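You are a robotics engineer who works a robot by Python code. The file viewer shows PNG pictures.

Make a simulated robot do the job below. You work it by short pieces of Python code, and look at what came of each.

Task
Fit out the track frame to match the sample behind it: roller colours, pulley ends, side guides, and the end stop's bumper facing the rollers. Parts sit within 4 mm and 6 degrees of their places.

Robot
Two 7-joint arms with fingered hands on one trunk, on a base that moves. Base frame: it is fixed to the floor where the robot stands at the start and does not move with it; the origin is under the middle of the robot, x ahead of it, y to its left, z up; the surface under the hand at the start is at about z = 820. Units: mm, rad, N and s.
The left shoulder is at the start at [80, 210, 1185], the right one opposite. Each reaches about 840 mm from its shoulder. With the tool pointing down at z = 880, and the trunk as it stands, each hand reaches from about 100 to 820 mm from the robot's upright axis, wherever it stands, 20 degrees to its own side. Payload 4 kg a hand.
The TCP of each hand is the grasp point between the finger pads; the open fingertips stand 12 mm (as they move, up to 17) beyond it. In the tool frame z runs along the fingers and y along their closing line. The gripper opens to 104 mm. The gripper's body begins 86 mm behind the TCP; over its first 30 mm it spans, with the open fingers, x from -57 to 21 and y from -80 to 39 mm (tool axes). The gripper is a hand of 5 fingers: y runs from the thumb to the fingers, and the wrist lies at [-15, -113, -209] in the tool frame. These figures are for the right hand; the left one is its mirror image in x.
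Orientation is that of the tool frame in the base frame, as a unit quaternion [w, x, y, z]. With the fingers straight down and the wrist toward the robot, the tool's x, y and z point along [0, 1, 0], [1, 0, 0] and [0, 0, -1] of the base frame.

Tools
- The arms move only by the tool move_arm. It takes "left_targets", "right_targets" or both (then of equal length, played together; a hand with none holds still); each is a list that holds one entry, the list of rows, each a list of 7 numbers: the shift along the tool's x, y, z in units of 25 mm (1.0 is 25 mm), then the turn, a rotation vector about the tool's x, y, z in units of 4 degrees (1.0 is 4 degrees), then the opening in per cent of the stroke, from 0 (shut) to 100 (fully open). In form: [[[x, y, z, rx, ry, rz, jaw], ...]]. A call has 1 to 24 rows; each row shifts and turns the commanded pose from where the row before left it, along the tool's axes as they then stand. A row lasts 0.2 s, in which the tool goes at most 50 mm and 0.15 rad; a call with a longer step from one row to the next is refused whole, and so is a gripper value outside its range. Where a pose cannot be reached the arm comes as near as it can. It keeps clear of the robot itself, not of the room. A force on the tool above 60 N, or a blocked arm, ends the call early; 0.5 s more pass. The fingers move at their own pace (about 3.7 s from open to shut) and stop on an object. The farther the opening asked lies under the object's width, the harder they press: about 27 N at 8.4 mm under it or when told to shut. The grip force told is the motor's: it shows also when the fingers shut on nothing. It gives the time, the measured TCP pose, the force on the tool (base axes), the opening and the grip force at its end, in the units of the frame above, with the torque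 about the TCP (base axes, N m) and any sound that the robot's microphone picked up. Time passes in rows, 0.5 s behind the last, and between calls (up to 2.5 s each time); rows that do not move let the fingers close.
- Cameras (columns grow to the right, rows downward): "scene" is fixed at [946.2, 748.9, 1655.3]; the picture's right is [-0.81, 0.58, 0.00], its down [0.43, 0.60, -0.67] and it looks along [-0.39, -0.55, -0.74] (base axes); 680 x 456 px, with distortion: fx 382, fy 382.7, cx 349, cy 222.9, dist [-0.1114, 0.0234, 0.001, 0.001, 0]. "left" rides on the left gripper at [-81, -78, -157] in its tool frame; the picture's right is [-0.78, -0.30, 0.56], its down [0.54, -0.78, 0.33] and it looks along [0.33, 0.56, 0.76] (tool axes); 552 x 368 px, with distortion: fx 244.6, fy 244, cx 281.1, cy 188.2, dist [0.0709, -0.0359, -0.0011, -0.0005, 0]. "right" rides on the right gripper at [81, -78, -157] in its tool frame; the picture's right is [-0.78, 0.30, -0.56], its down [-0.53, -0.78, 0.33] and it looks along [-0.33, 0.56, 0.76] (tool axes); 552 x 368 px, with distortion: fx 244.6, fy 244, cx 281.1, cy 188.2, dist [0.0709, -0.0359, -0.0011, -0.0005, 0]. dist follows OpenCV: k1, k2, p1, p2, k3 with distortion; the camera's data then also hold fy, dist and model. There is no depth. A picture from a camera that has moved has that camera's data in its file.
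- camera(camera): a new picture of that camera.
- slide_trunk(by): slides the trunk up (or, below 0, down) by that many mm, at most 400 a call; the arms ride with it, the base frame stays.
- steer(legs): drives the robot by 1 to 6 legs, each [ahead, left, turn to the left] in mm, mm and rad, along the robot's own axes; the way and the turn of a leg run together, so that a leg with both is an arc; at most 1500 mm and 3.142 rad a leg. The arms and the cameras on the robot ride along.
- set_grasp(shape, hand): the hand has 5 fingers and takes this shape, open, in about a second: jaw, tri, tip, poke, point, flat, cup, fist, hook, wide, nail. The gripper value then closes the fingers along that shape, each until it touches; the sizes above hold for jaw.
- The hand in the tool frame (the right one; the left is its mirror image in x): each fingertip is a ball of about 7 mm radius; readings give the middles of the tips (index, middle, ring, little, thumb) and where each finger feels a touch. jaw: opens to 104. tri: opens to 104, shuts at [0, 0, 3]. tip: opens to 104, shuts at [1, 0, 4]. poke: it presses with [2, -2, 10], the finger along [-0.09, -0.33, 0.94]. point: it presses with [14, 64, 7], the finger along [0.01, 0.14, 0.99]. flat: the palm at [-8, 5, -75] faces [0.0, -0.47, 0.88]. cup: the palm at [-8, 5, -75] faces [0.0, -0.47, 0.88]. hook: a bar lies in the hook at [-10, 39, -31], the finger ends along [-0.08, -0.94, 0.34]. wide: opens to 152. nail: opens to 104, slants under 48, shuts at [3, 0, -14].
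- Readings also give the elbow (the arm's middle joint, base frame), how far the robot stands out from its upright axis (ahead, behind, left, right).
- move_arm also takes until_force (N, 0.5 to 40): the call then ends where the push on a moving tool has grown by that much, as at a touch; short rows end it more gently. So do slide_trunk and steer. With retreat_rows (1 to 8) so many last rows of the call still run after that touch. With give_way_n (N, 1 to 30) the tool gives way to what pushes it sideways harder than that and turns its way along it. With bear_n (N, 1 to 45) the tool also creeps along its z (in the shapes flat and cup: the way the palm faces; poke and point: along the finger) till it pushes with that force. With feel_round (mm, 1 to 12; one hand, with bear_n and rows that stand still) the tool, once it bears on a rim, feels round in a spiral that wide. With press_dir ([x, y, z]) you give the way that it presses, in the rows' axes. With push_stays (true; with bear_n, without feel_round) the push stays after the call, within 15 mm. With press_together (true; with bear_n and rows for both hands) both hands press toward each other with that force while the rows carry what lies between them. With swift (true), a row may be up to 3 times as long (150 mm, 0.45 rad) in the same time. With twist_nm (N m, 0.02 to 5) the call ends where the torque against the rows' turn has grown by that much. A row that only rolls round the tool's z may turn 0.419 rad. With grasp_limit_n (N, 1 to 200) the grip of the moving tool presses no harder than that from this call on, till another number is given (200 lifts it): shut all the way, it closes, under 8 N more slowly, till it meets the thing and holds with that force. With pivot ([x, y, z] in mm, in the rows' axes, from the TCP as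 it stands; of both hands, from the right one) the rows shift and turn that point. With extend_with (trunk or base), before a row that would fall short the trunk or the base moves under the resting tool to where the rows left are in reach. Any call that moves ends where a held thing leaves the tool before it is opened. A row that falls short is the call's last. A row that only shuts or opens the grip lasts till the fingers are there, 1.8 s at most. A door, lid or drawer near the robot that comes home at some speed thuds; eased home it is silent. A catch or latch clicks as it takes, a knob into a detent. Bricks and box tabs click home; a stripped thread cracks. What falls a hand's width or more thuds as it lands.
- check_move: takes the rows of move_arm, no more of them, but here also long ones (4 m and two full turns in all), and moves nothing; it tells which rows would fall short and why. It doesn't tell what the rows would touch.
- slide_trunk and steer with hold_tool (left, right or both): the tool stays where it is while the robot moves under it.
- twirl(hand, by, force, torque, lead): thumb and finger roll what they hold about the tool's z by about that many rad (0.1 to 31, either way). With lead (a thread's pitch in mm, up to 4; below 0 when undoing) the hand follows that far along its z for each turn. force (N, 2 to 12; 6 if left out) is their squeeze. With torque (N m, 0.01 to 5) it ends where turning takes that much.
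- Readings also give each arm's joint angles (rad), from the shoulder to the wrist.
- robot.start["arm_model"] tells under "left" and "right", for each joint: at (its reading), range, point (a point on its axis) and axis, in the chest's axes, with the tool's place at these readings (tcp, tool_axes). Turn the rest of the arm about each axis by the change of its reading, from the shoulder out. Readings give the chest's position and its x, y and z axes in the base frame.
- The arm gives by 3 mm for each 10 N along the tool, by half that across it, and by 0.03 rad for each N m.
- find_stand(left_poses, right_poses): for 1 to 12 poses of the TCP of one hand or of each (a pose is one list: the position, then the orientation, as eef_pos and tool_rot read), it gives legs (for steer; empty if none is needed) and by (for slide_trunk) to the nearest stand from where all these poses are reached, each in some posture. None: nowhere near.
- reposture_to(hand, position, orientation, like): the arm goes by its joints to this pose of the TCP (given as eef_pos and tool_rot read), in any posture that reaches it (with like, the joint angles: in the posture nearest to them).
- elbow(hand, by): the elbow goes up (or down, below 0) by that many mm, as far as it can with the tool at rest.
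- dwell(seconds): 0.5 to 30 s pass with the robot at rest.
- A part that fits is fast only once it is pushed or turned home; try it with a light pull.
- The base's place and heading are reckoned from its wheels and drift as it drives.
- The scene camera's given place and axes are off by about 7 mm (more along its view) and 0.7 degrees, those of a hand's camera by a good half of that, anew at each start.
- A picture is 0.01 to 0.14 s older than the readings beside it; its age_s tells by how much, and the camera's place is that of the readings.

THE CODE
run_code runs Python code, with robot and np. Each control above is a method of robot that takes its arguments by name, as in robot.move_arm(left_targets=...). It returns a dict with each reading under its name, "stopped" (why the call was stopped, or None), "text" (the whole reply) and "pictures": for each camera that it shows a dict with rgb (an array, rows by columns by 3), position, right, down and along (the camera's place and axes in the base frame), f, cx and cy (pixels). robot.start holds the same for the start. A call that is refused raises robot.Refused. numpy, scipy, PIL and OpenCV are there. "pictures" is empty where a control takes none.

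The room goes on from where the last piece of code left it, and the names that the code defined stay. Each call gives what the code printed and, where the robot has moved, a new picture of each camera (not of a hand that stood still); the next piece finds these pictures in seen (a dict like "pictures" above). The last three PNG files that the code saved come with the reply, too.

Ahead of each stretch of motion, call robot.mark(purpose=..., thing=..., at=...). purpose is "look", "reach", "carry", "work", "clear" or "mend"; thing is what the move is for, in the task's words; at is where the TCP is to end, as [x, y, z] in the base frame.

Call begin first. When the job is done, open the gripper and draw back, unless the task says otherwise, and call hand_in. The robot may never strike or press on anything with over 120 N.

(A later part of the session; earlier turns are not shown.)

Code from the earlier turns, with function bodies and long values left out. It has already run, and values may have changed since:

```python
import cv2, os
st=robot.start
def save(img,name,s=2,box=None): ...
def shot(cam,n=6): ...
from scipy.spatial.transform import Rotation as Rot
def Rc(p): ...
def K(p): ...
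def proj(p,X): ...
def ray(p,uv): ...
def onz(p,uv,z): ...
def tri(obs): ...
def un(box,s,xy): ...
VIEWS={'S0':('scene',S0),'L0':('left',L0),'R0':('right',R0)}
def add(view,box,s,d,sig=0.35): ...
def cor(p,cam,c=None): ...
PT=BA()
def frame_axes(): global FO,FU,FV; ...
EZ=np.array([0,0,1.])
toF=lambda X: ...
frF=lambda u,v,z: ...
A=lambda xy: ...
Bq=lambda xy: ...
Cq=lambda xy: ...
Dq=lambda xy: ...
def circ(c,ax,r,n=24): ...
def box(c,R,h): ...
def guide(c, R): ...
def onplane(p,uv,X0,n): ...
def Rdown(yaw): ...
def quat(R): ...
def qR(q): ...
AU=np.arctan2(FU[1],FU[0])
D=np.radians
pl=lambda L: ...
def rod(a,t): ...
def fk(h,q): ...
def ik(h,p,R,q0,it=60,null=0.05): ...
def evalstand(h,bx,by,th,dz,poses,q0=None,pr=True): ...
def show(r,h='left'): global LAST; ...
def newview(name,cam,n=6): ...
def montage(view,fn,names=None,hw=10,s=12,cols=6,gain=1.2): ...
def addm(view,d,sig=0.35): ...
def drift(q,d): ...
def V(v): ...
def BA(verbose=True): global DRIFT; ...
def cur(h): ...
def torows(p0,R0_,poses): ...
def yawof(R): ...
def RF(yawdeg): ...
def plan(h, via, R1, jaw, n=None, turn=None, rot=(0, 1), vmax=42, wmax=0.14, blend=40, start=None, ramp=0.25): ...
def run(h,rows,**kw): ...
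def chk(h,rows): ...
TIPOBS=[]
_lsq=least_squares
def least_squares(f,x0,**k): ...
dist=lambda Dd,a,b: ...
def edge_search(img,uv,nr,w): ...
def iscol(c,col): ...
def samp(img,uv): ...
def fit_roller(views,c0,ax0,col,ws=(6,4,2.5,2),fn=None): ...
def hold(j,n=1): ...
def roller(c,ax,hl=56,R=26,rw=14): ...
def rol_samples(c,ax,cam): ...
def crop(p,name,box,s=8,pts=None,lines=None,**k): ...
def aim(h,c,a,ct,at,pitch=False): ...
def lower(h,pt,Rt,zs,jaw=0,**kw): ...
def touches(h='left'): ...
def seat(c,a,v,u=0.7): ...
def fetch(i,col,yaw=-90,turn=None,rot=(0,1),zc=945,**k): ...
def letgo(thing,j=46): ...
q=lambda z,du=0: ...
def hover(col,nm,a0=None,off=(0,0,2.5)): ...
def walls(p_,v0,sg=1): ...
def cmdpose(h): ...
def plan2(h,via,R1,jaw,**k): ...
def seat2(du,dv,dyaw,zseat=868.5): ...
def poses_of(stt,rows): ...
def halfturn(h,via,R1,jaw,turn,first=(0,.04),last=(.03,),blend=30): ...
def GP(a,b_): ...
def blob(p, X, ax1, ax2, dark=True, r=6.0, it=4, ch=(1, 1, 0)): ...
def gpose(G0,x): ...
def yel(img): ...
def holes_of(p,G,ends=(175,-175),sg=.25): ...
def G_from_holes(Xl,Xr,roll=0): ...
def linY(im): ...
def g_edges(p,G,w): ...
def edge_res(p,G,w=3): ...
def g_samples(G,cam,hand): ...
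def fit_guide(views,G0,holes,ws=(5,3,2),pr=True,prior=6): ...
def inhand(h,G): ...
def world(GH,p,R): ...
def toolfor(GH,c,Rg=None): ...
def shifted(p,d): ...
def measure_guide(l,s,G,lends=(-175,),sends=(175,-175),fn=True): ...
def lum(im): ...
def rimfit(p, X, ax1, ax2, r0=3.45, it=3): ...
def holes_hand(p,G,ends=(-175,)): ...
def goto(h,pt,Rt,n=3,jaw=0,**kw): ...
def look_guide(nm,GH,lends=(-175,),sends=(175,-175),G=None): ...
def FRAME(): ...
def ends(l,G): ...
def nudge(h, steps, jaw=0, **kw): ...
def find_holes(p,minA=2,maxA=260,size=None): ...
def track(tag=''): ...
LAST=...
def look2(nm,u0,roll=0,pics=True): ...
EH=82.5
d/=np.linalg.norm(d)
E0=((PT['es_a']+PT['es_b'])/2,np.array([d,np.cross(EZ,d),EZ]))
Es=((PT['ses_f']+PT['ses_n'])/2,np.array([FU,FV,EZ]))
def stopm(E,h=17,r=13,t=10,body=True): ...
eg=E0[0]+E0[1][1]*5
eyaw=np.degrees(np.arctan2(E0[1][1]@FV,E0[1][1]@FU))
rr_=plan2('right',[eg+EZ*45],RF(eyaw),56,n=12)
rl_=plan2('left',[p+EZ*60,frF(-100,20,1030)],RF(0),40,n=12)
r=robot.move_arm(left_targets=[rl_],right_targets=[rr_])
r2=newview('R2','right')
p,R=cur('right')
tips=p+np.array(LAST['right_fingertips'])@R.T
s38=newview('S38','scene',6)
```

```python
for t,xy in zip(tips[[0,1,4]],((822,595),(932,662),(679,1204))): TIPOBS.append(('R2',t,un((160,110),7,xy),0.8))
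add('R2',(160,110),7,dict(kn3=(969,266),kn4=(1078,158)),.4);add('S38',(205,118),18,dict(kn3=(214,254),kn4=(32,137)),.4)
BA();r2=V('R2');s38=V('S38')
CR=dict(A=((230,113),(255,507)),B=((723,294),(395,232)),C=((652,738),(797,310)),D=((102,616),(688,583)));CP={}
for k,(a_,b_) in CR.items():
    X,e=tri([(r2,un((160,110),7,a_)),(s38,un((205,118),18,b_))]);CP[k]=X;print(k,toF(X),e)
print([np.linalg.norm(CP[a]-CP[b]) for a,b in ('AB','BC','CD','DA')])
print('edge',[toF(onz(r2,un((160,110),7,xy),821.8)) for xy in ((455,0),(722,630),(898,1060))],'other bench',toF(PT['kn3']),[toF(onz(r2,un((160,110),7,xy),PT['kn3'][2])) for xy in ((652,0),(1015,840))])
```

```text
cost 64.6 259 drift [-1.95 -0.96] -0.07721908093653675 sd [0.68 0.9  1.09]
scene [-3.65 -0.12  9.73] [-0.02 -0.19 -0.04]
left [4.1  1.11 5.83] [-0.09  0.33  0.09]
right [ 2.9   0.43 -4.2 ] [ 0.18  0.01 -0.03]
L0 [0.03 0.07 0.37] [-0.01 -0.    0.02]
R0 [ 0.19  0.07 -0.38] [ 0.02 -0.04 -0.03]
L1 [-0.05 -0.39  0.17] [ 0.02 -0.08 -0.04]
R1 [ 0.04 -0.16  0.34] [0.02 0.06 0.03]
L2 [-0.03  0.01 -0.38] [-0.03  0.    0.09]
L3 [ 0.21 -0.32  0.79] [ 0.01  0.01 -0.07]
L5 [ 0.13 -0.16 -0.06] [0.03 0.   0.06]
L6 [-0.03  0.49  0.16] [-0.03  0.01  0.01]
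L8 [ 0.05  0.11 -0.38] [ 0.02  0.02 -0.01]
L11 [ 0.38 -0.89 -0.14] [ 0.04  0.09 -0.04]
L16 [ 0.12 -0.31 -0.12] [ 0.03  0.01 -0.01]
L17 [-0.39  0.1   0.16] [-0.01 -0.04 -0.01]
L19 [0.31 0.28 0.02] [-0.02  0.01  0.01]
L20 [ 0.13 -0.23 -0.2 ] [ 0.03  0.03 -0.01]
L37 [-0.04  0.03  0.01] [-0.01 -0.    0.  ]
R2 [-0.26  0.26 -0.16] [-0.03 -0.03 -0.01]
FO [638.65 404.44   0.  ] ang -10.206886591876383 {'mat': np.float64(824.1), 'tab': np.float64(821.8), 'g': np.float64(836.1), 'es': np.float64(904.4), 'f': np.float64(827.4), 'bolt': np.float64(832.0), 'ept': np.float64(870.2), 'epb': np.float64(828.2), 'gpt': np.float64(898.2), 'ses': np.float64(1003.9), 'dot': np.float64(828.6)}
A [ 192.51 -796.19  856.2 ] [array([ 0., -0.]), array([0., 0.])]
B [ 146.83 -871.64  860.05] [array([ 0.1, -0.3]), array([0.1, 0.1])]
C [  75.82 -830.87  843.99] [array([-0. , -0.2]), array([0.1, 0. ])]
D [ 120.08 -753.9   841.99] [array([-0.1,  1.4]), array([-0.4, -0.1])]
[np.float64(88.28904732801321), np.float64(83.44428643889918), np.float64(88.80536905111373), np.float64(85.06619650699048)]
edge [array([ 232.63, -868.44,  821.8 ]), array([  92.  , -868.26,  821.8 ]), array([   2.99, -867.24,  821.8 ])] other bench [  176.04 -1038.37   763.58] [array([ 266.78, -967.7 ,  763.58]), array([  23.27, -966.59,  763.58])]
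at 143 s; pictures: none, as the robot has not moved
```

```python
e_=(CP['A']+CP['B']-CP['C']-CP['D']);e_/=np.linalg.norm(e_)
w_=(CP['A']+CP['D']-CP['B']-CP['C']);w_[2]=0;w_/=np.linalg.norm(w_);e_-=w_*(e_@w_);e_/=np.linalg.norm(e_);n_=np.cross(e_,-w_)
EL=(np.mean(list(CP.values()),0)+e_*EH/2+n_*10.8,np.array([-w_,n_,e_]));print(EL,np.degrees(np.arctan2(w_@FV,w_@FU)),np.degrees(np.arcsin(e_[2])))
crop(r2,'a.png',(160,110,320,305),5,gain=1.3,lines=stopm(EL))
def wgrasp(E,al,depth=22):
    c,R=E;z=-np.cos(D(al))*R[2]+np.sin(D(al))*R[1];y=-R[0];return c-R[2]*depth-z*3.5,np.c_[np.cross(y,z),y,z]
EF=lambda dz=0:(frF(0.1,-205,827.4+EH+dz),np.array([FU,FV,EZ]))
def ikat(h,pose,shift=(0,0,0,0),q0=None,it=100):
    Rb=rod(EZ,AU+shift[3]);c=np.array(LAST['chest position'])+FU*shift[0]+FV*shift[1]+EZ*shift[2]
    q,e,mg,P=ik(h,Rb.T@(pose[0]-c),Rb.T@pose[1],LAST[h+'_joint angles'] if q0 is None else q0,it,0.3);return q,e,mg,toF(Rb@P[3]+c)
for al in (25,40,55):
    q,e,mg,el=ikat('right',wgrasp(EL,al));print('al',al,'pick',q,'%.1f %.2f'%(e,mg),el.round())
    for sh in (0,120,250,400):
        q1,e,mg,el=ikat('right',wgrasp(EF(),al),(0,sh,0,0),q);print('    place shift',sh,q1,'%.1f %.2f'%(e,mg),el.round())
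```

```text
(array([ 658.46, -447.31,  847.34]), array([[-0.65, -0.76, -0.  ],
       [ 0.14, -0.12, -0.98],
       [ 0.75, -0.64,  0.18]])) 59.45740823408755 10.351080113207205
al 25 pick [-0.22  1.34 -1.18  0.03  1.89 -2.01 -2.2 ] 607.9 0.00 [ -41. -650. 1171.]
    place shift 0 [-0.86  1.41 -0.85  0.03  1.59 -1.59 -2.78] 201.0 0.00 [-136. -471. 1196.]
    place shift 120 [-0.26  1.15 -1.23  0.66  1.8  -1.59 -2.45] 0.0 0.42 [ -62. -524. 1118.]
    place shift 250 [ 0.21  1.13 -1.47  1.06  1.89 -1.61 -2.46] 0.0 0.39 [ -67. -520. 1117.]
    place shift 400 [ 0.62  1.19 -1.64  1.21  1.93 -1.71 -2.66] 0.0 0.30 [-112. -474. 1137.]
al 40 pick [-0.04  1.35 -1.2   0.03  1.82 -2.01 -2.08] 474.2 0.00 [ -37. -702. 1174.]
    place shift 0 [-0.71  1.28 -0.66  0.03  1.56 -1.51 -2.9 ] 45.1 0.00 [-106. -520. 1146.]
    place shift 120 [-0.13  1.   -1.08  0.79  1.76 -1.55 -2.63] 0.0 0.38 [ -80. -559. 1077.]
    place shift 250 [ 0.32  0.98 -1.34  1.09  1.85 -1.63 -2.67] 0.0 0.33 [-100. -541. 1076.]
    place shift 400 [ 0.72  1.06 -1.52  1.16  1.92 -1.78 -2.89] 0.0 0.11 [-144. -481. 1098.]
al 55 pick [ 0.36  1.31 -0.93  0.03  1.63 -1.62 -1.67] 159.8 0.00 [ -64. -809. 1159.]
    place shift 0 [-0.57  1.09 -0.53  0.21  1.59 -1.49 -3.  ] 9.1 0.00 [-106. -563. 1093.]
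    place shift 120 [-0.09  0.85 -0.88  0.81  1.72 -1.57 -2.87] 0.0 0.14 [-110. -571. 1039.]
    place shift 250 [ 0.37  0.83 -1.17  1.04  1.83 -1.69 -2.92] 0.0 0.09 [-134. -541. 1037.]
    place shift 400 [ 0.74  0.9  -1.34  1.04  1.88 -1.9  -3.  ] 33.8 0.00 [-169. -468. 1058.]
at 143 s; pictures: a.png
```

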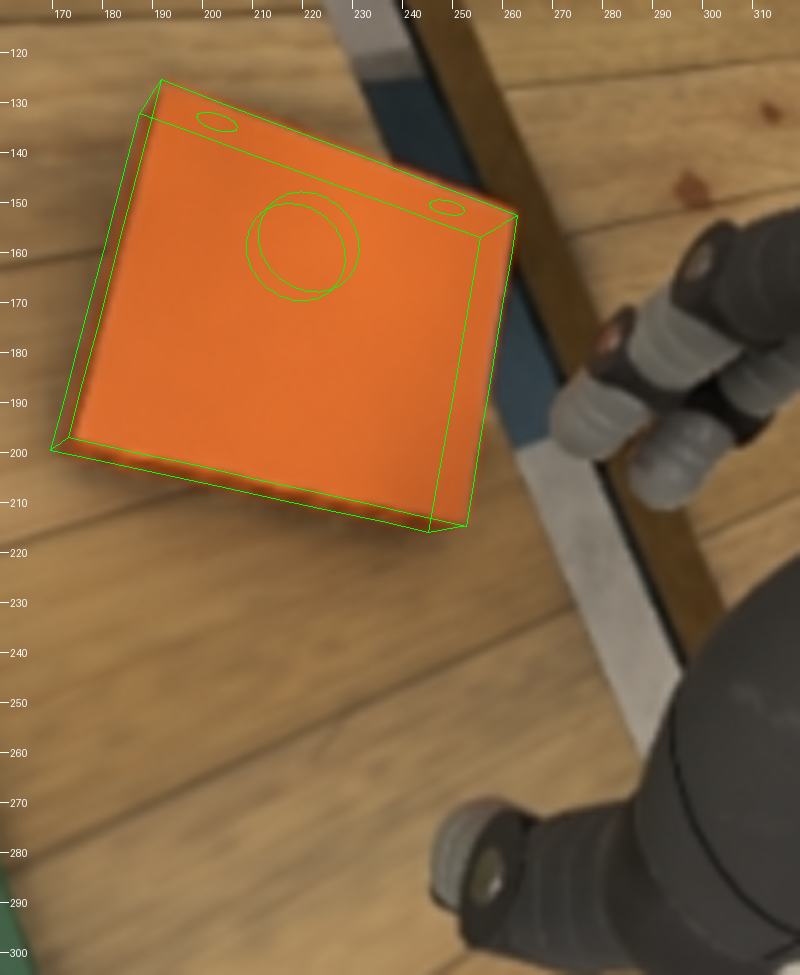

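```python
def wgrasp(E,al,depth=24):
    c,R=E;z=-np.cos(D(al))*R[2]+np.sin(D(al))*R[1];y=R[0];return c-R[2]*depth-z*3.0,np.c_[np.cross(y,z),y,z]
def slerp(A_,B_,f): return (A_[0]+(B_[0]-A_[0])*f,A_[1]@Rot.from_rotvec(Rot.from_matrix(A_[1].T@B_[1]).as_rotvec()*f).as_matrix())
for al in (72,79.6,85):
    q=LAST['right_joint angles'];A_=wgrasp(EL,al);B_=wgrasp(EF(),al);print('al',al,'turn',np.degrees(Rot.from_matrix(A_[1].T@B_[1]).magnitude()))
    for f in (.3,.6,1): q,e,mg,el=ikat('right',slerp(cur('right'),A_,f),q0=q)
    print('  pick',q,'%.1f %.2f'%(e,mg),el.round())
    for f in np.linspace(0,1,6):
        q,e,mg,el=ikat('right',slerp((A_[0]+EZ*120,A_[1]),(B_[0]+EZ*90,B_[1]),f),q0=q,it=40);print('    ',round(f,1),q,'%.1f %.2f'%(e,mg),el.round())
    q,e,mg,el=ikat('right',B_,q0=q);print('  place',q,'%.1f %.2f'%(e,mg),el.round())
    stt=cur('right')
    print(robot.check_move(right_targets=[torows(*stt,[(A_[0]+EZ*90,A_[1],100),(*A_,100),(A_[0]+EZ*120,A_[1],100),(B_[0]+EZ*90,B_[1],100),(*B_,100)])])['text'])
```

```text
al 72 turn 135.227130689445
  pick [ 0.27  1.25 -1.69  0.39  1.14 -1.74  2.24] 0.0 0.27 [ -58. -791. 1155.]
     0.0 [ 0.38  1.58 -1.99  0.67  1.54 -1.86  2.3 ] 0.0 0.14 [ -56. -822. 1256.]
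     0.2 [ 0.54  1.63 -1.82  1.39  1.41 -1.64  2.63] 0.0 0.37 [ -82. -866. 1269.]
     0.4 [ 0.53  1.2  -1.49  1.77  0.8  -1.74  2.62] 0.0 0.27 [ -97. -854. 1137.]
     0.6 [ 0.3   0.58 -1.17  1.91  0.09 -1.61  2.18] 0.0 0.40 [-181. -760.  992.]
     0.8 [ 0.06  0.35 -1.06  1.8  -0.16 -1.07  2.  ] 0.0 0.76 [-237. -719.  961.]
     1.0 [-0.3   0.38 -0.83  1.47 -0.26 -0.47  1.93] 0.0 1.07 [-230. -681.  962.]
  place [-0.81  0.26 -0.14  1.2  -0.31 -0.15  1.73] 0.0 1.05 [-287. -657.  951.]
every row is in reach
right fingertips at the last pose, as now bent (base frame): [[640.0, 199.0, 890.0], [639.0, 193.0, 874.0], [585.0, 141.0, 877.0], [583.0, 131.0, 869.0], [567.0, 209.0, 883.0]]
al 79.6 turn 135.227130689445
  pick [ 0.38  1.25 -1.72  0.64  1.07 -1.72  2.44] 0.0 0.28 [ -70. -819. 1154.]
     0.0 [ 0.44  1.61 -1.98  0.86  1.48 -1.8   2.49] 0.0 0.20 [ -65. -839. 1265.]
     0.2 [ 0.6   1.53 -1.72  1.51  1.2  -1.7   2.76] 0.0 0.25 [ -91. -880. 1237.]
     0.4 [ 0.53  0.91 -1.33  1.85  0.43 -1.84  2.52] 0.0 0.17 [-136. -830. 1058.]
     0.6 [ 0.27  0.36 -1.07  1.95 -0.13 -1.47  2.12] 0.0 0.53 [-238. -739.  962.]
     0.8 [ 0.07  0.21 -1.    1.8  -0.27 -0.88  2.03] 0.0 0.77 [-278. -716.  950.]
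     1.0 [-0.44  0.29 -0.61  1.41 -0.35 -0.26  1.99] 0.0 1.01 [-258. -676.  954.]
  place [-0.95  0.25  0.06  1.12 -0.2   0.06  1.65] 0.0 0.91 [-297. -651.  950.]
every row is in reach
right fingertips at the last pose, as now bent (base frame): [[640.0, 198.0, 890.0], [639.0, 194.0, 874.0], [586.0, 142.0, 869.0], [583.0, 134.0, 859.0], [567.0, 208.0, 883.0]]
al 85 turn 135.227130689445
  pick [ 0.44  1.19 -1.61  0.76  0.88 -1.75  2.54] 0.0 0.26 [ -83. -831. 1136.]
     0.0 [ 0.48  1.6  -1.95  0.97  1.41 -1.79  2.6 ] 0.0 0.22 [ -71. -850. 1264.]
     0.2 [ 0.63  1.39 -1.62  1.58  0.99 -1.79  2.8 ] 0.0 0.20 [-100. -884. 1194.]
     0.4 [ 0.46  0.65 -1.15  1.9   0.1  -1.85  2.35] 0.0 0.15 [-180. -790. 1002.]
     0.6 [ 0.27  0.24 -1.03  1.96 -0.25 -1.35  2.12] 0.0 0.60 [-274. -728.  952.]
     0.8 [ 0.08  0.13 -0.98  1.78 -0.36 -0.74  2.09] 0.0 0.79 [-302. -715.  947.]
     1.0 [-0.66  0.25 -0.32  1.36 -0.41 -0.11  2.01] 0.0 0.99 [-280. -667.  951.]
  place [-0.98  0.26  0.1   1.04 -0.16  0.21  1.65] 0.0 0.89 [-298. -647.  951.]
every row is in reach
right fingertips at the last pose, as now bent (base frame): [[639.0, 197.0, 891.0], [639.0, 195.0, 874.0], [586.0, 144.0, 863.0], [584.0, 136.0, 853.0], [567.0, 208.0, 883.0]]
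at 143 s; pictures: scene
```

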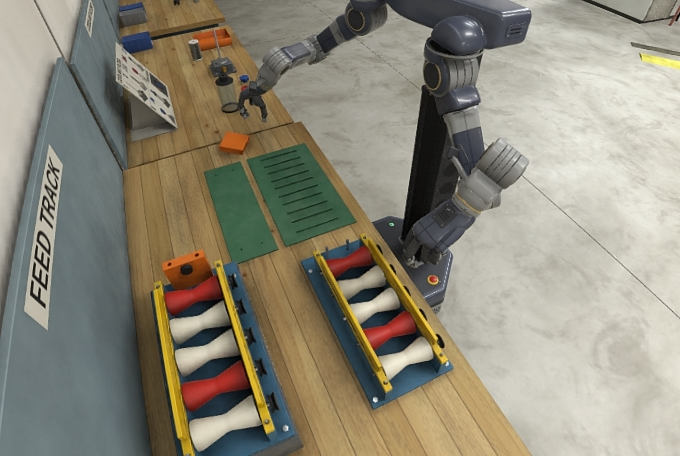

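```python
AL=73
gp,gR=wgrasp(EL,AL,25)
robot.mark(purpose='mend',thing='end stop',at=gp.tolist())
rows=plan2('right',[gp-gR[:,2]*75],gR,100,wmax=0.1,vmax=25)
r=run('right',rows)
r3=newview('R3','right');cmdpose('right')
crop(r3,'a.png',(120,100,400,368),4,lines=stopm(EL),gain=1.2,step=20)
montage('R3','b.png',names=['m1_nr','m1_fr','m2_nr','m2_fr','kn3','kn4'],hw=14,s=10,cols=6)
```

```text
cmd-meas F [-1.75 -0.42 -0.65] rot [-0.25 -0.19 -0.25] rs 0.64
15 every row is in reach
end offset [-0.02 -0.34 -0.09]
t 146.7 stop None | pos [ 647.6 -437.2  920.6] F [ 157.95 -826.74  920.6 ] yaw -120.47 tilt [-5.9   3.38]
   force [-0.9, -0.6, -0.3] mom [0.0, -0.03, -0.02] w 97.4 gf 0.1 tips [[9.8, 57.7, 2.9], [-9.0, 58.7, 4.2], [-25.2, -6.8, -55.0], [-35.6, -8.2, -62.4], [0.0, -60.6, 2.1]]
   q [0.368, 1.264, -1.264, 0.6, 0.719, -1.99, 2.203] elbow [426.6, -385.7, 1149.9] base [152.4, -5.2, -0.174] chest [153.7, -3.0, 1245.8]
    right joints allow a turn about the tool's z of [0.349, -3.665]
right noise 2.730282 None
cmd-meas F [-1.32 -0.33  0.01] rot [-0.15 -0.14 -0.27] rs 0.68
at 152 s; pictures: scene, right, a.png, b.png
```

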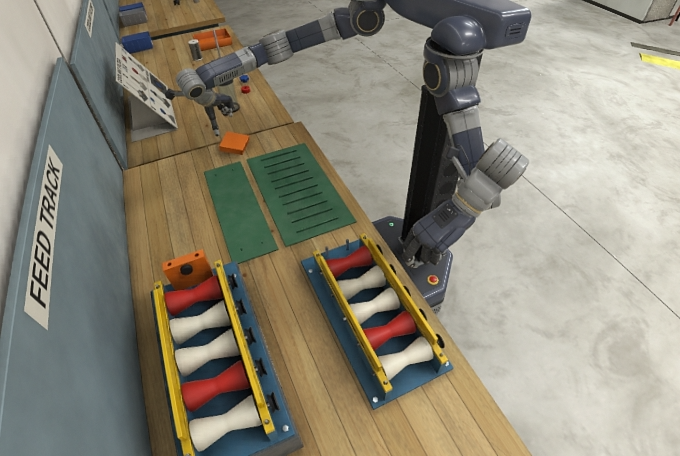

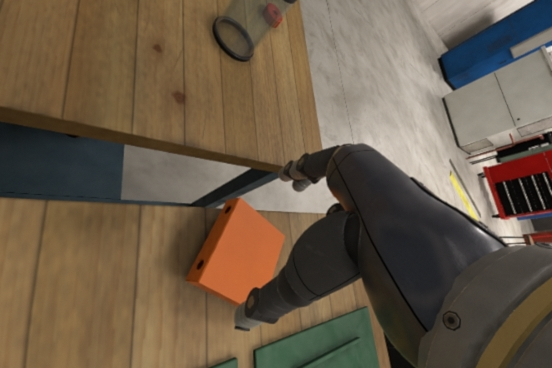

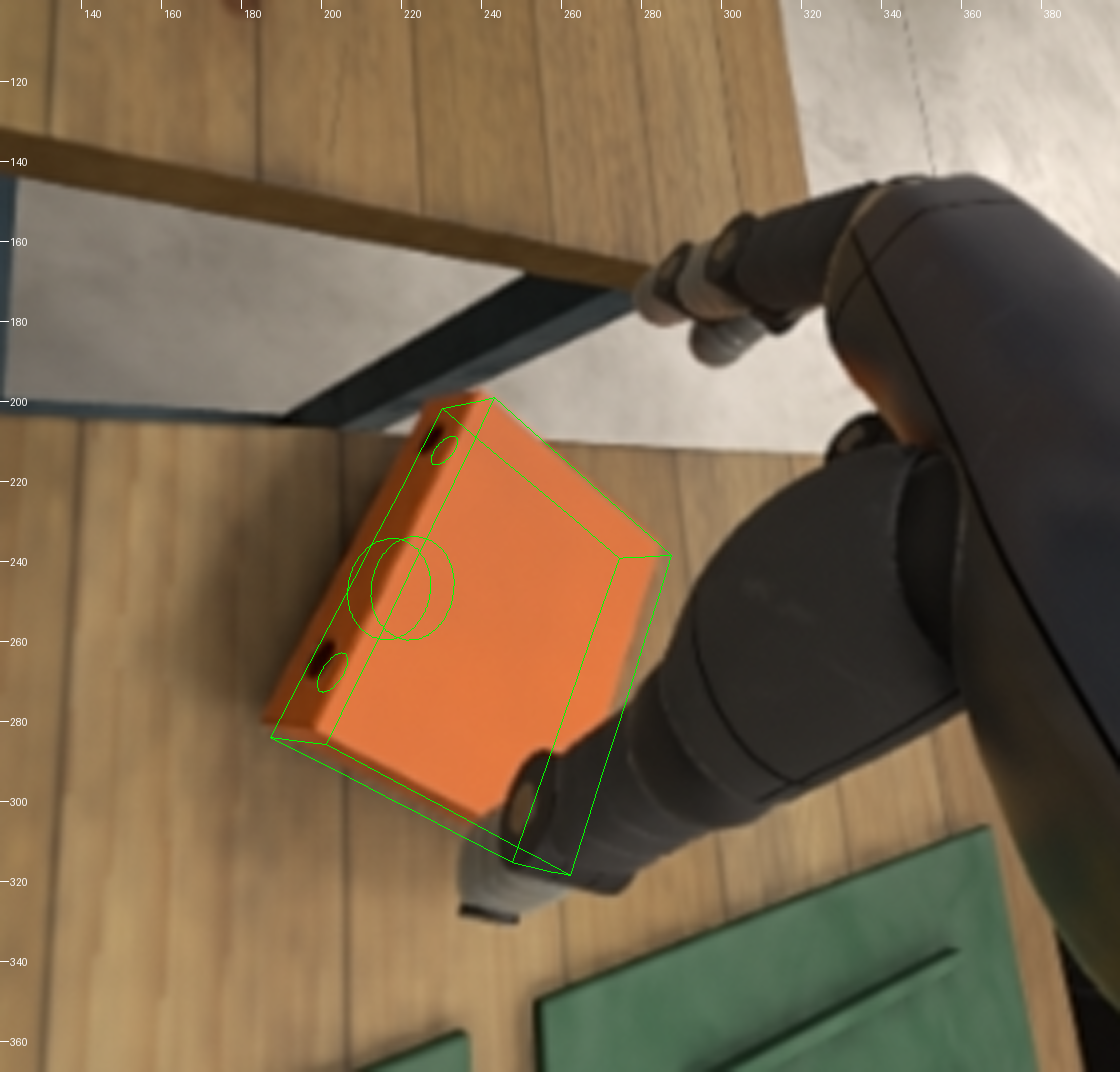

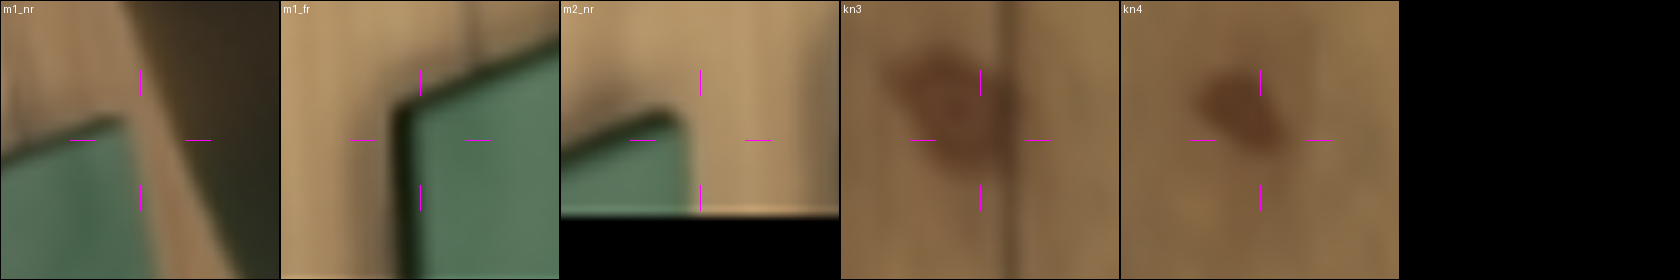

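```python
p,R=cur('right');print('cam from LAST',p+R@[81,-78,-157],'now',VIEWS['R3'][1]['position'], 'R2',VIEWS['R2'][1]['tcp']+VIEWS['R2'][1]['R']@[81,-78,-157],VIEWS['R2'][1]['position'])
def epose(E,x): return E[0]+x[:3],E[1]@Rot.from_rotvec(x[3:]/50).as_matrix().T
def fit_pts(E,obs,prior=(5,5,5,3,3,3)):
    f=lambda x:np.concatenate([(proj(p_,epose(E,x)[0]+np.array(X)@epose(E,x)[1])[0]-uv)/sg for p_,X,uv,sg in obs]+[x/np.array(prior)])
    s=_lsq(f,np.zeros(6),loss='soft_l1');print('x',s.x,'res',s.fun[:-6].round(1));return epose(E,s.x)
U=lambda xy:un((120,100),4,xy)
E3=fit_pts(EL,[(r3,(-30,0,0),U((321,659)),.4),(r3,(30,0,0),U((432,441)),.4),(r3,(-45,10.5,0),U((260,721)),.7),(r3,(-45,-10.5,0),U((315,730)),.7),(r3,(45,-10.5,0),U((481,388)),.7),(r3,(45,-10.5,-EH),U((660,549)),.7)],prior=(5,5,1.5,.7,.7,.7))
print('in tool',R.T@(E3[0]-E3[1][2]*25-p),E3[1]@R)
s=newview('S39','scene',4);tips=p+np.array(LAST['right_fingertips'])@R.T
crop(s,'a.png',(195,95,260,160),14,lines=[circ(t,t-s['position'],rr) for t,rr in zip(tips[[0,1,4]],(6.5,6.5,8.2))]+stopm(EL),gain=1.2)
crop(r3,'b.png',(220,160,320,340),7,lines=[circ(t,t-r3['position'],rr) for t,rr in zip(tips[[0,1,4]],(6.5,6.5,8.2))],gain=1.2)
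```

```text
cam from LAST [ 773.71 -442.46 1066.76] now [ 773.1 -444.2 1065.6] R2 [ 578.05 -271.69 1094.28] [ 578.9 -273.2 1095. ]
x [ 1.64 -3.38 -1.44  0.31 -0.37  0.01] res [-0.2  0.3  0.6 -0.6  0.1  1.  -0.4 -0.3  0.3  0.3 -0.1 -0.5]
in tool [ 3.13  1.9  79.42] [[ 0.    1.    0.01]
 [ 0.3  -0.01  0.95]
 [ 0.96  0.   -0.3 ]]
scene noise 0.6383647 None
at 155 s; pictures: a.png, b.png
```

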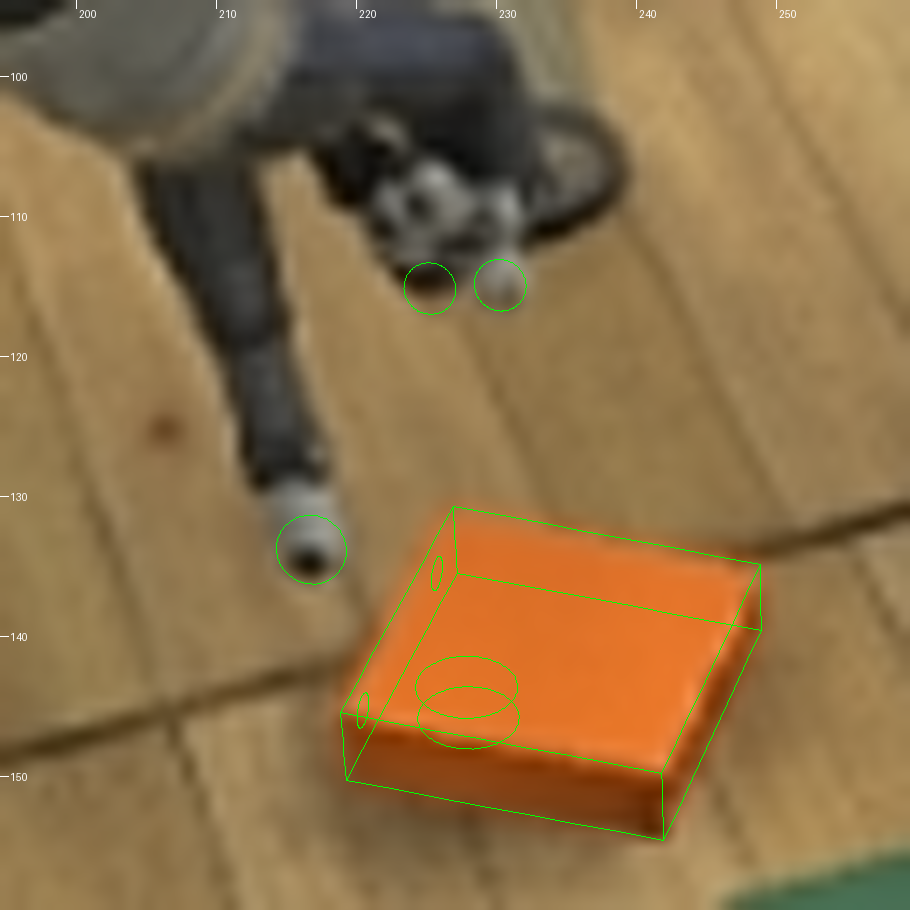

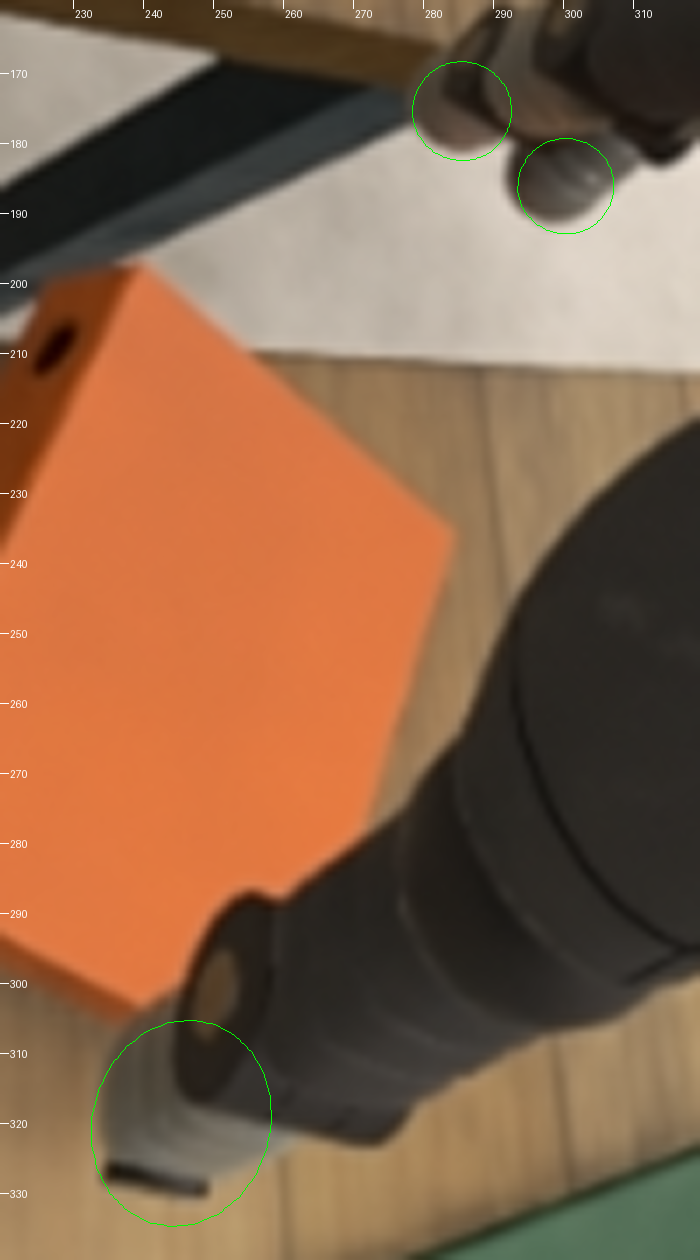

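```python
MNT=np.array([81,-78.5,-157.2]);CAMR=Rc(VIEWS['R0'][1])@qR(st['right_tool_rot'])
def toolof(name):
    p_=VIEWS[name][1];R=Rc(p_).T@CAMR;U_,_,Vt=np.linalg.svd(R);R=U_@Vt;return p_['position']-R@MNT,R
r=run('right',[[.02,0,d/25,0,0,0,100] for d in (6,12,12,12,6)],until_force=4)
r4=newview('R4','right',3);cmdpose('right');print(toF(toolof('R4')[0]))
crop(r4,'a.png',(160,140,340,350),6,lines=stopm(E3),gain=1.2,step=20)
```

```text
t 159.4 stop None | pos [ 647.1 -433.3  872.1] F [ 156.77 -822.99  872.1 ] yaw -120.57 tilt [-5.92  3.27]
   force [-0.1, -0.6, 0.2] mom [-0.03, 0.0, 0.02] w 97.4 gf 0.0 tips [[9.8, 57.7, 2.9], [-9.0, 58.7, 4.2], [-25.2, -6.8, -55.0], [-35.6, -8.2, -62.4], [0.0, -60.6, 2.1]]
   q [0.318, 1.194, -1.26, 0.497, 0.688, -1.88, 2.208] elbow [427.6, -372.8, 1132.3] base [152.4, -5.2, -0.174] chest [153.7, -3.0, 1245.8]
    right joints allow a turn about the tool's z of [0.175, -3.665]
right noise 2.6061342 None
cmd-meas F [-2.81 -2.51  0.51] rot [-0.03 -0.14 -0.07] rs 0.72
[ 156.08 -824.59  869.85]
at 163 s; pictures: scene, right, a.png
```

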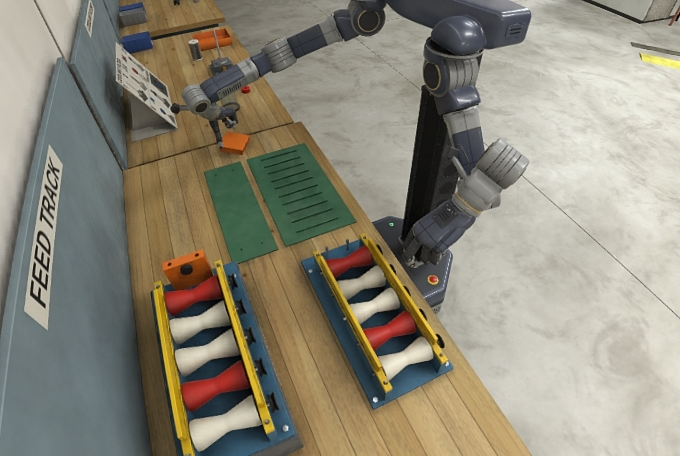

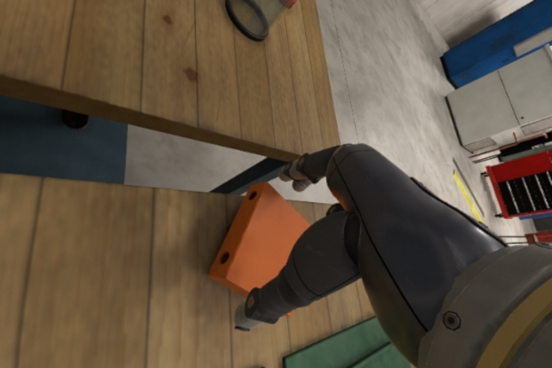

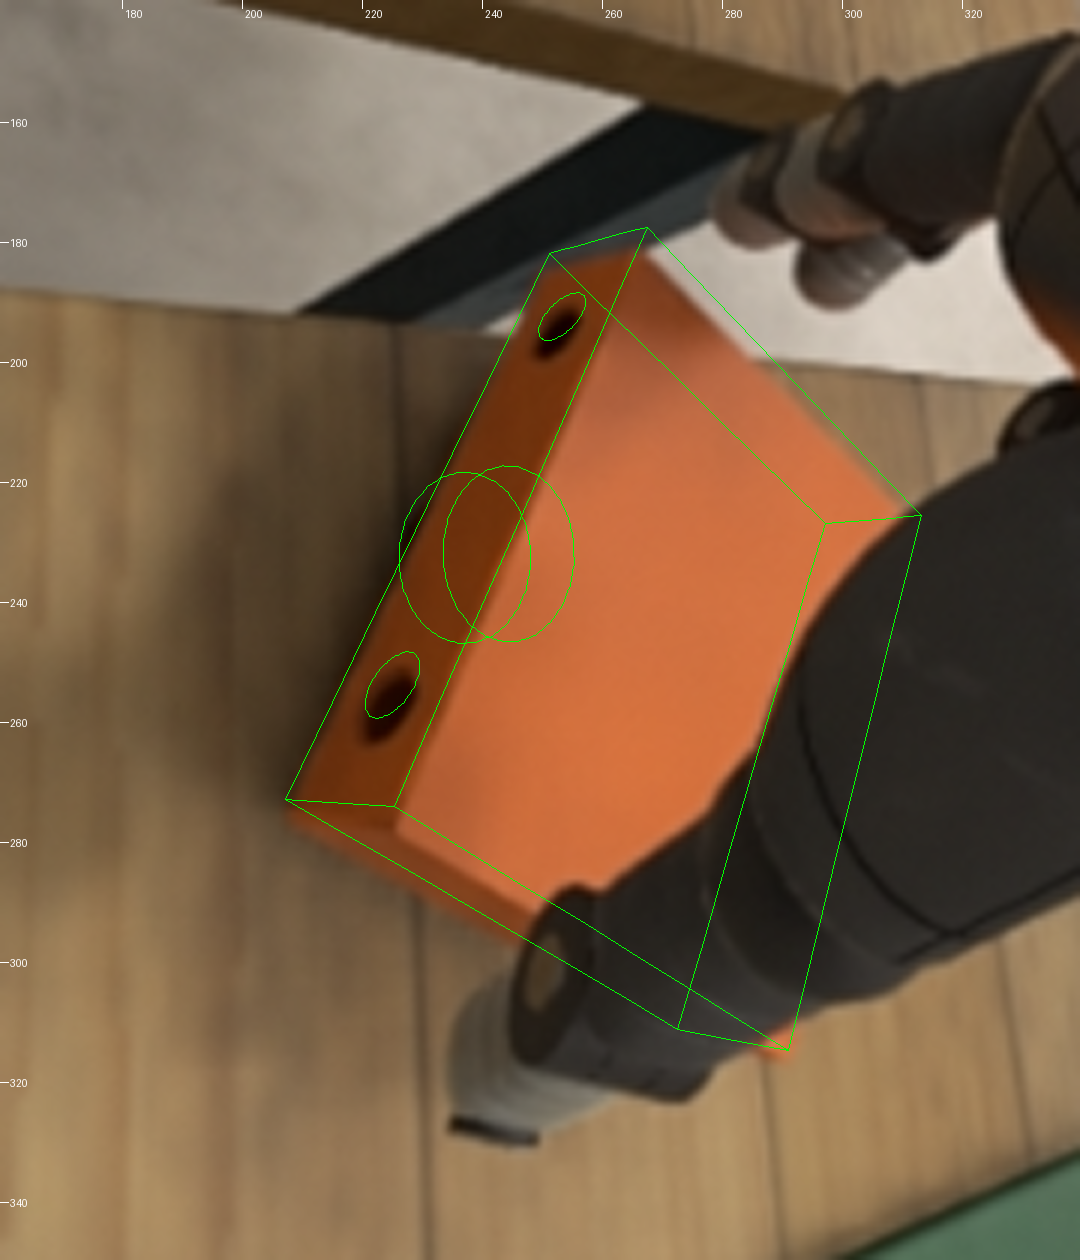

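```python
def one(cam,name):
    p_=dict(robot.camera(camera=cam)['pictures'][cam]);p_['f32']=p_['rgb'].astype(np.float32);VIEWS[name]=(cam,p_);return V(name)
def oholes(p_,guess,r=7):
    out=[];Rr=cv2.GaussianBlur(p_['f32'][...,0],(0,0),.7);yy,xx=np.mgrid[:Rr.shape[0],:Rr.shape[1]]
    for g_ in guess:
        g_=np.array(g_,float)
        for i in range(4):
            m=(xx-g_[0])**2+(yy-g_[1])**2<r*r;v=Rr[m];lo=v.min();hi=np.percentile(v,65);w=np.clip(lo+.55*(hi-lo)-v,0,.3*(hi-lo));g_=np.array([w@xx[m],w@yy[m]])/w.sum()
        out.append(g_)
    return out
for i in range(6):
    q=one('right','tmp');h=oholes(q,[(224.4,257),(252,195)]);pp,RR=toolof('tmp')
    f=lambda x:np.concatenate([(proj(q,EL[0]+x+EL[1][0]*s_)[0]-uv)/.3 for s_,uv in zip((-30,30),h)]+[x[2:]/1.5]);x=_lsq(f,np.zeros(3)).x
    print(toF(pp),h,'stop in tool',RR.T@(EL[0]+x-EL[1][2]*25-pp))
```

```text
[ 156.08 -824.59  869.95] [array([224.41, 257.49]), array([252.42, 195.14])] stop in tool [-1.15  0.25 29.08]
[ 156.08 -824.59  869.95] [array([224.38, 257.49]), array([252.43, 195.16])] stop in tool [-1.14  0.24 29.09]
[ 156.08 -824.59  869.95] [array([224.39, 257.51]), array([252.43, 195.15])] stop in tool [-1.14  0.22 29.05]
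[ 156.08 -824.59  869.95] [array([224.39, 257.45]), array([252.4 , 195.16])] stop in tool [-1.16  0.29 29.18]
[ 156.08 -824.59  869.95] [array([224.4 , 257.49]), array([252.44, 195.14])] stop in tool [-1.14  0.24 29.06]
[ 156.08 -824.59  869.95] [array([224.41, 257.47]), array([252.42, 195.15])] stop in tool [-1.15  0.27 29.13]
at 167 s; pictures: none, as the robot has not moved
```

```python
r=run('right',[[0,0,d/25,0,0,0,100] for d in (4,6,7,6.5,4)],until_force=3)
q=one('right','tmp');pp,RR=toolof('tmp');h=oholes(q,proj(q,[pp+RR@[0,0,3]+EL[1][2]*25+EL[1][0]*s_ for s_ in(-30,30)]),9)
f=lambda x:np.concatenate([(proj(q,EL[0]+x+EL[1][0]*s_)[0]-uv)/.3 for s_,uv in zip((-30,30),h)]+[x[2:]/1.5]);x=_lsq(f,np.zeros(3)).x
d=RR.T@(EL[0]+x-EL[1][2]*25-pp);print(toF(pp),h,x,'stop in tool',d)
assert r['stopped'] is None and abs(d[1])<4.5 and abs(d[2]-3)<3.5
r=run('right',hold(0,2),grasp_limit_n=17)
r5=newview('R5','right',3)
crop(r5,'a.png',(190,140,370,350),6,gain=1.3,step=20)
```

```text
t 171.1 stop None | pos [ 641.5 -433.8  845.8] F [ 151.34 -824.47  845.8 ] yaw -120.57 tilt [-5.92  3.27]
   force [-0.4, 0.0, 1.3] mom [-0.01, 0.0, -0.03] w 97.4 gf 0.1 tips [[8.7, 59.0, 3.0], [-9.0, 58.7, 4.2], [-25.2, -6.8, -55.0], [-35.6, -8.2, -62.4], [0.0, -60.6, 2.1]]
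   q [0.295, 1.154, -1.257, 0.449, 0.674, -1.82, 2.215] elbow [429.5, -360.7, 1118.4] base [152.4, -5.2, -0.174] chest [153.6, -3.0, 1245.8]
    right joints allow a turn about the tool's z of [0.175, -3.491]
[ 150.97 -823.15  844.34] [array([238.57, 253.16]), array([267.02, 184.5 ])] [ 1.62 -0.58  0.02] stop in tool [-0.16 -0.51  1.5 ]
t 173.6 stop None | pos [ 641.7 -433.5  845.7] F [ 151.49 -824.14  845.7 ] yaw -120.57 tilt [-5.92  3.27]
   force [0.1, 0.2, -1.3] mom [-0.01, 0.04, -0.02] w 82.8 gf 17.2 tips [[7.8, 51.6, 4.6], [-8.1, 51.9, 4.0], [-25.5, -6.5, -61.6], [-36.5, -6.0, -68.2], [0.3, -48.2, 2.7]]
   q [0.295, 1.154, -1.257, 0.447, 0.674, -1.82, 2.215] elbow [429.5, -360.7, 1118.4] base [152.4, -5.2, -0.174] chest [153.7, -2.9, 1245.8]
    left_mean force [0.03, -0.19, -0.04]
    right_mean force [0.22, 0.27, -0.03]
    right_touch [[8.8, 47.3, -10.5], [-8.9, 47.0, 4.8], None, None, [0.6, -43.2, -0.5]]
    right joints allow a turn about the tool's z of [0.175, -3.491]
right noise 1.6717548 None
at 174 s; pictures: scene, right, a.png
```

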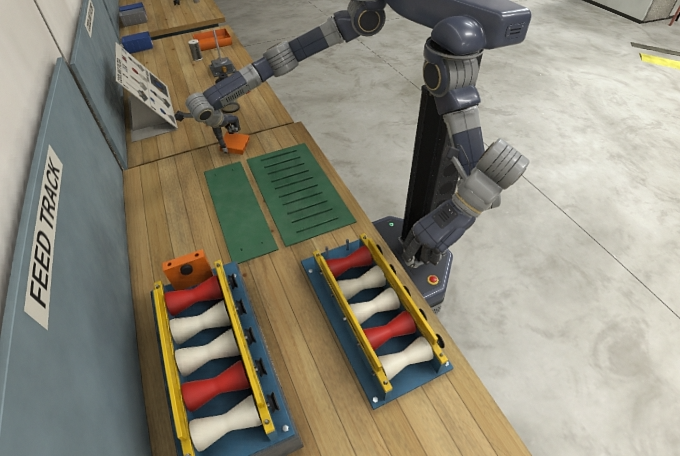

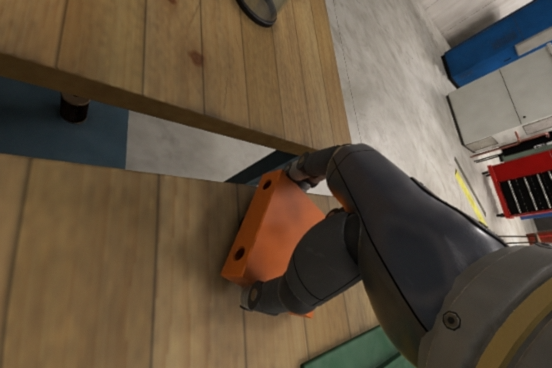

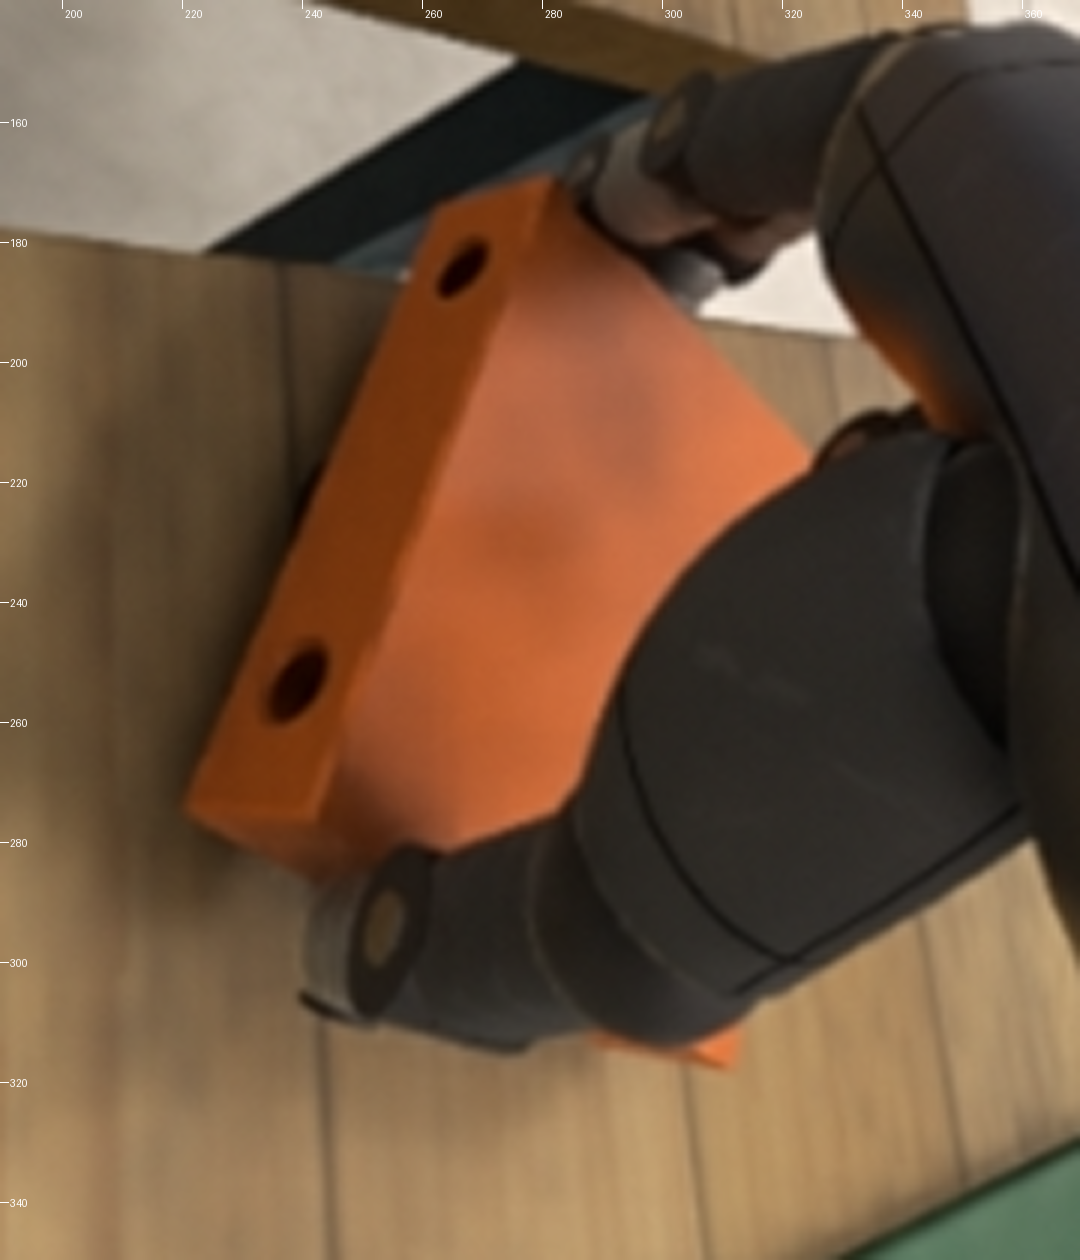

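```python
robot.mark(purpose='carry',thing='end stop',at=wgrasp(EF(),AL,25)[0].tolist())
p,R=cur('right')
rows=plan2('right',[p+EZ*25+FV*3,frF(110,-740,920)],R,0,vmax=20,blend=15)
r=run('right',rows)
q=one('right','tmp');print(oholes(q,[(239.3,253),(266.7,184)],9))
```

```text
cmd-meas F [-0.16  0.38 -0.5 ] rot [-0.04  0.12  0.03] rs 0.72
9 every row is in reach
end offset [-0.04 -0.06  0.17]
t 175.9 stop None | pos [ 616.4 -343.   921.8] F [ 110.55 -739.56  921.8 ] yaw -120.46 tilt [-5.83  3.13]
   force [0.1, -0.1, -2.1] mom [-0.04, -0.04, -0.01] w 82.9 gf 17.2 tips [[8.7, 53.0, 3.9], [-8.5, 51.4, 3.3], [-24.8, -5.0, -64.2], [-36.4, -5.6, -70.8], [0.3, -48.2, 2.7]]
   q [0.394, 1.361, -1.646, 0.949, 1.236, -2.014, 2.62] elbow [430.6, -394.6, 1183.0] base [152.4, -5.2, -0.174] chest [152.8, -3.0, 1244.4]
    right_touch [[10.4, 46.8, -11.5], [-8.6, 46.3, 4.0], None, None, [-0.1, -43.2, -1.2]]
    right joints allow a turn about the tool's z of [0.698, -5.061]
[array([239.26, 253.31]), array([266.88, 184.32])]
at 176 s; pictures: scene, right
```

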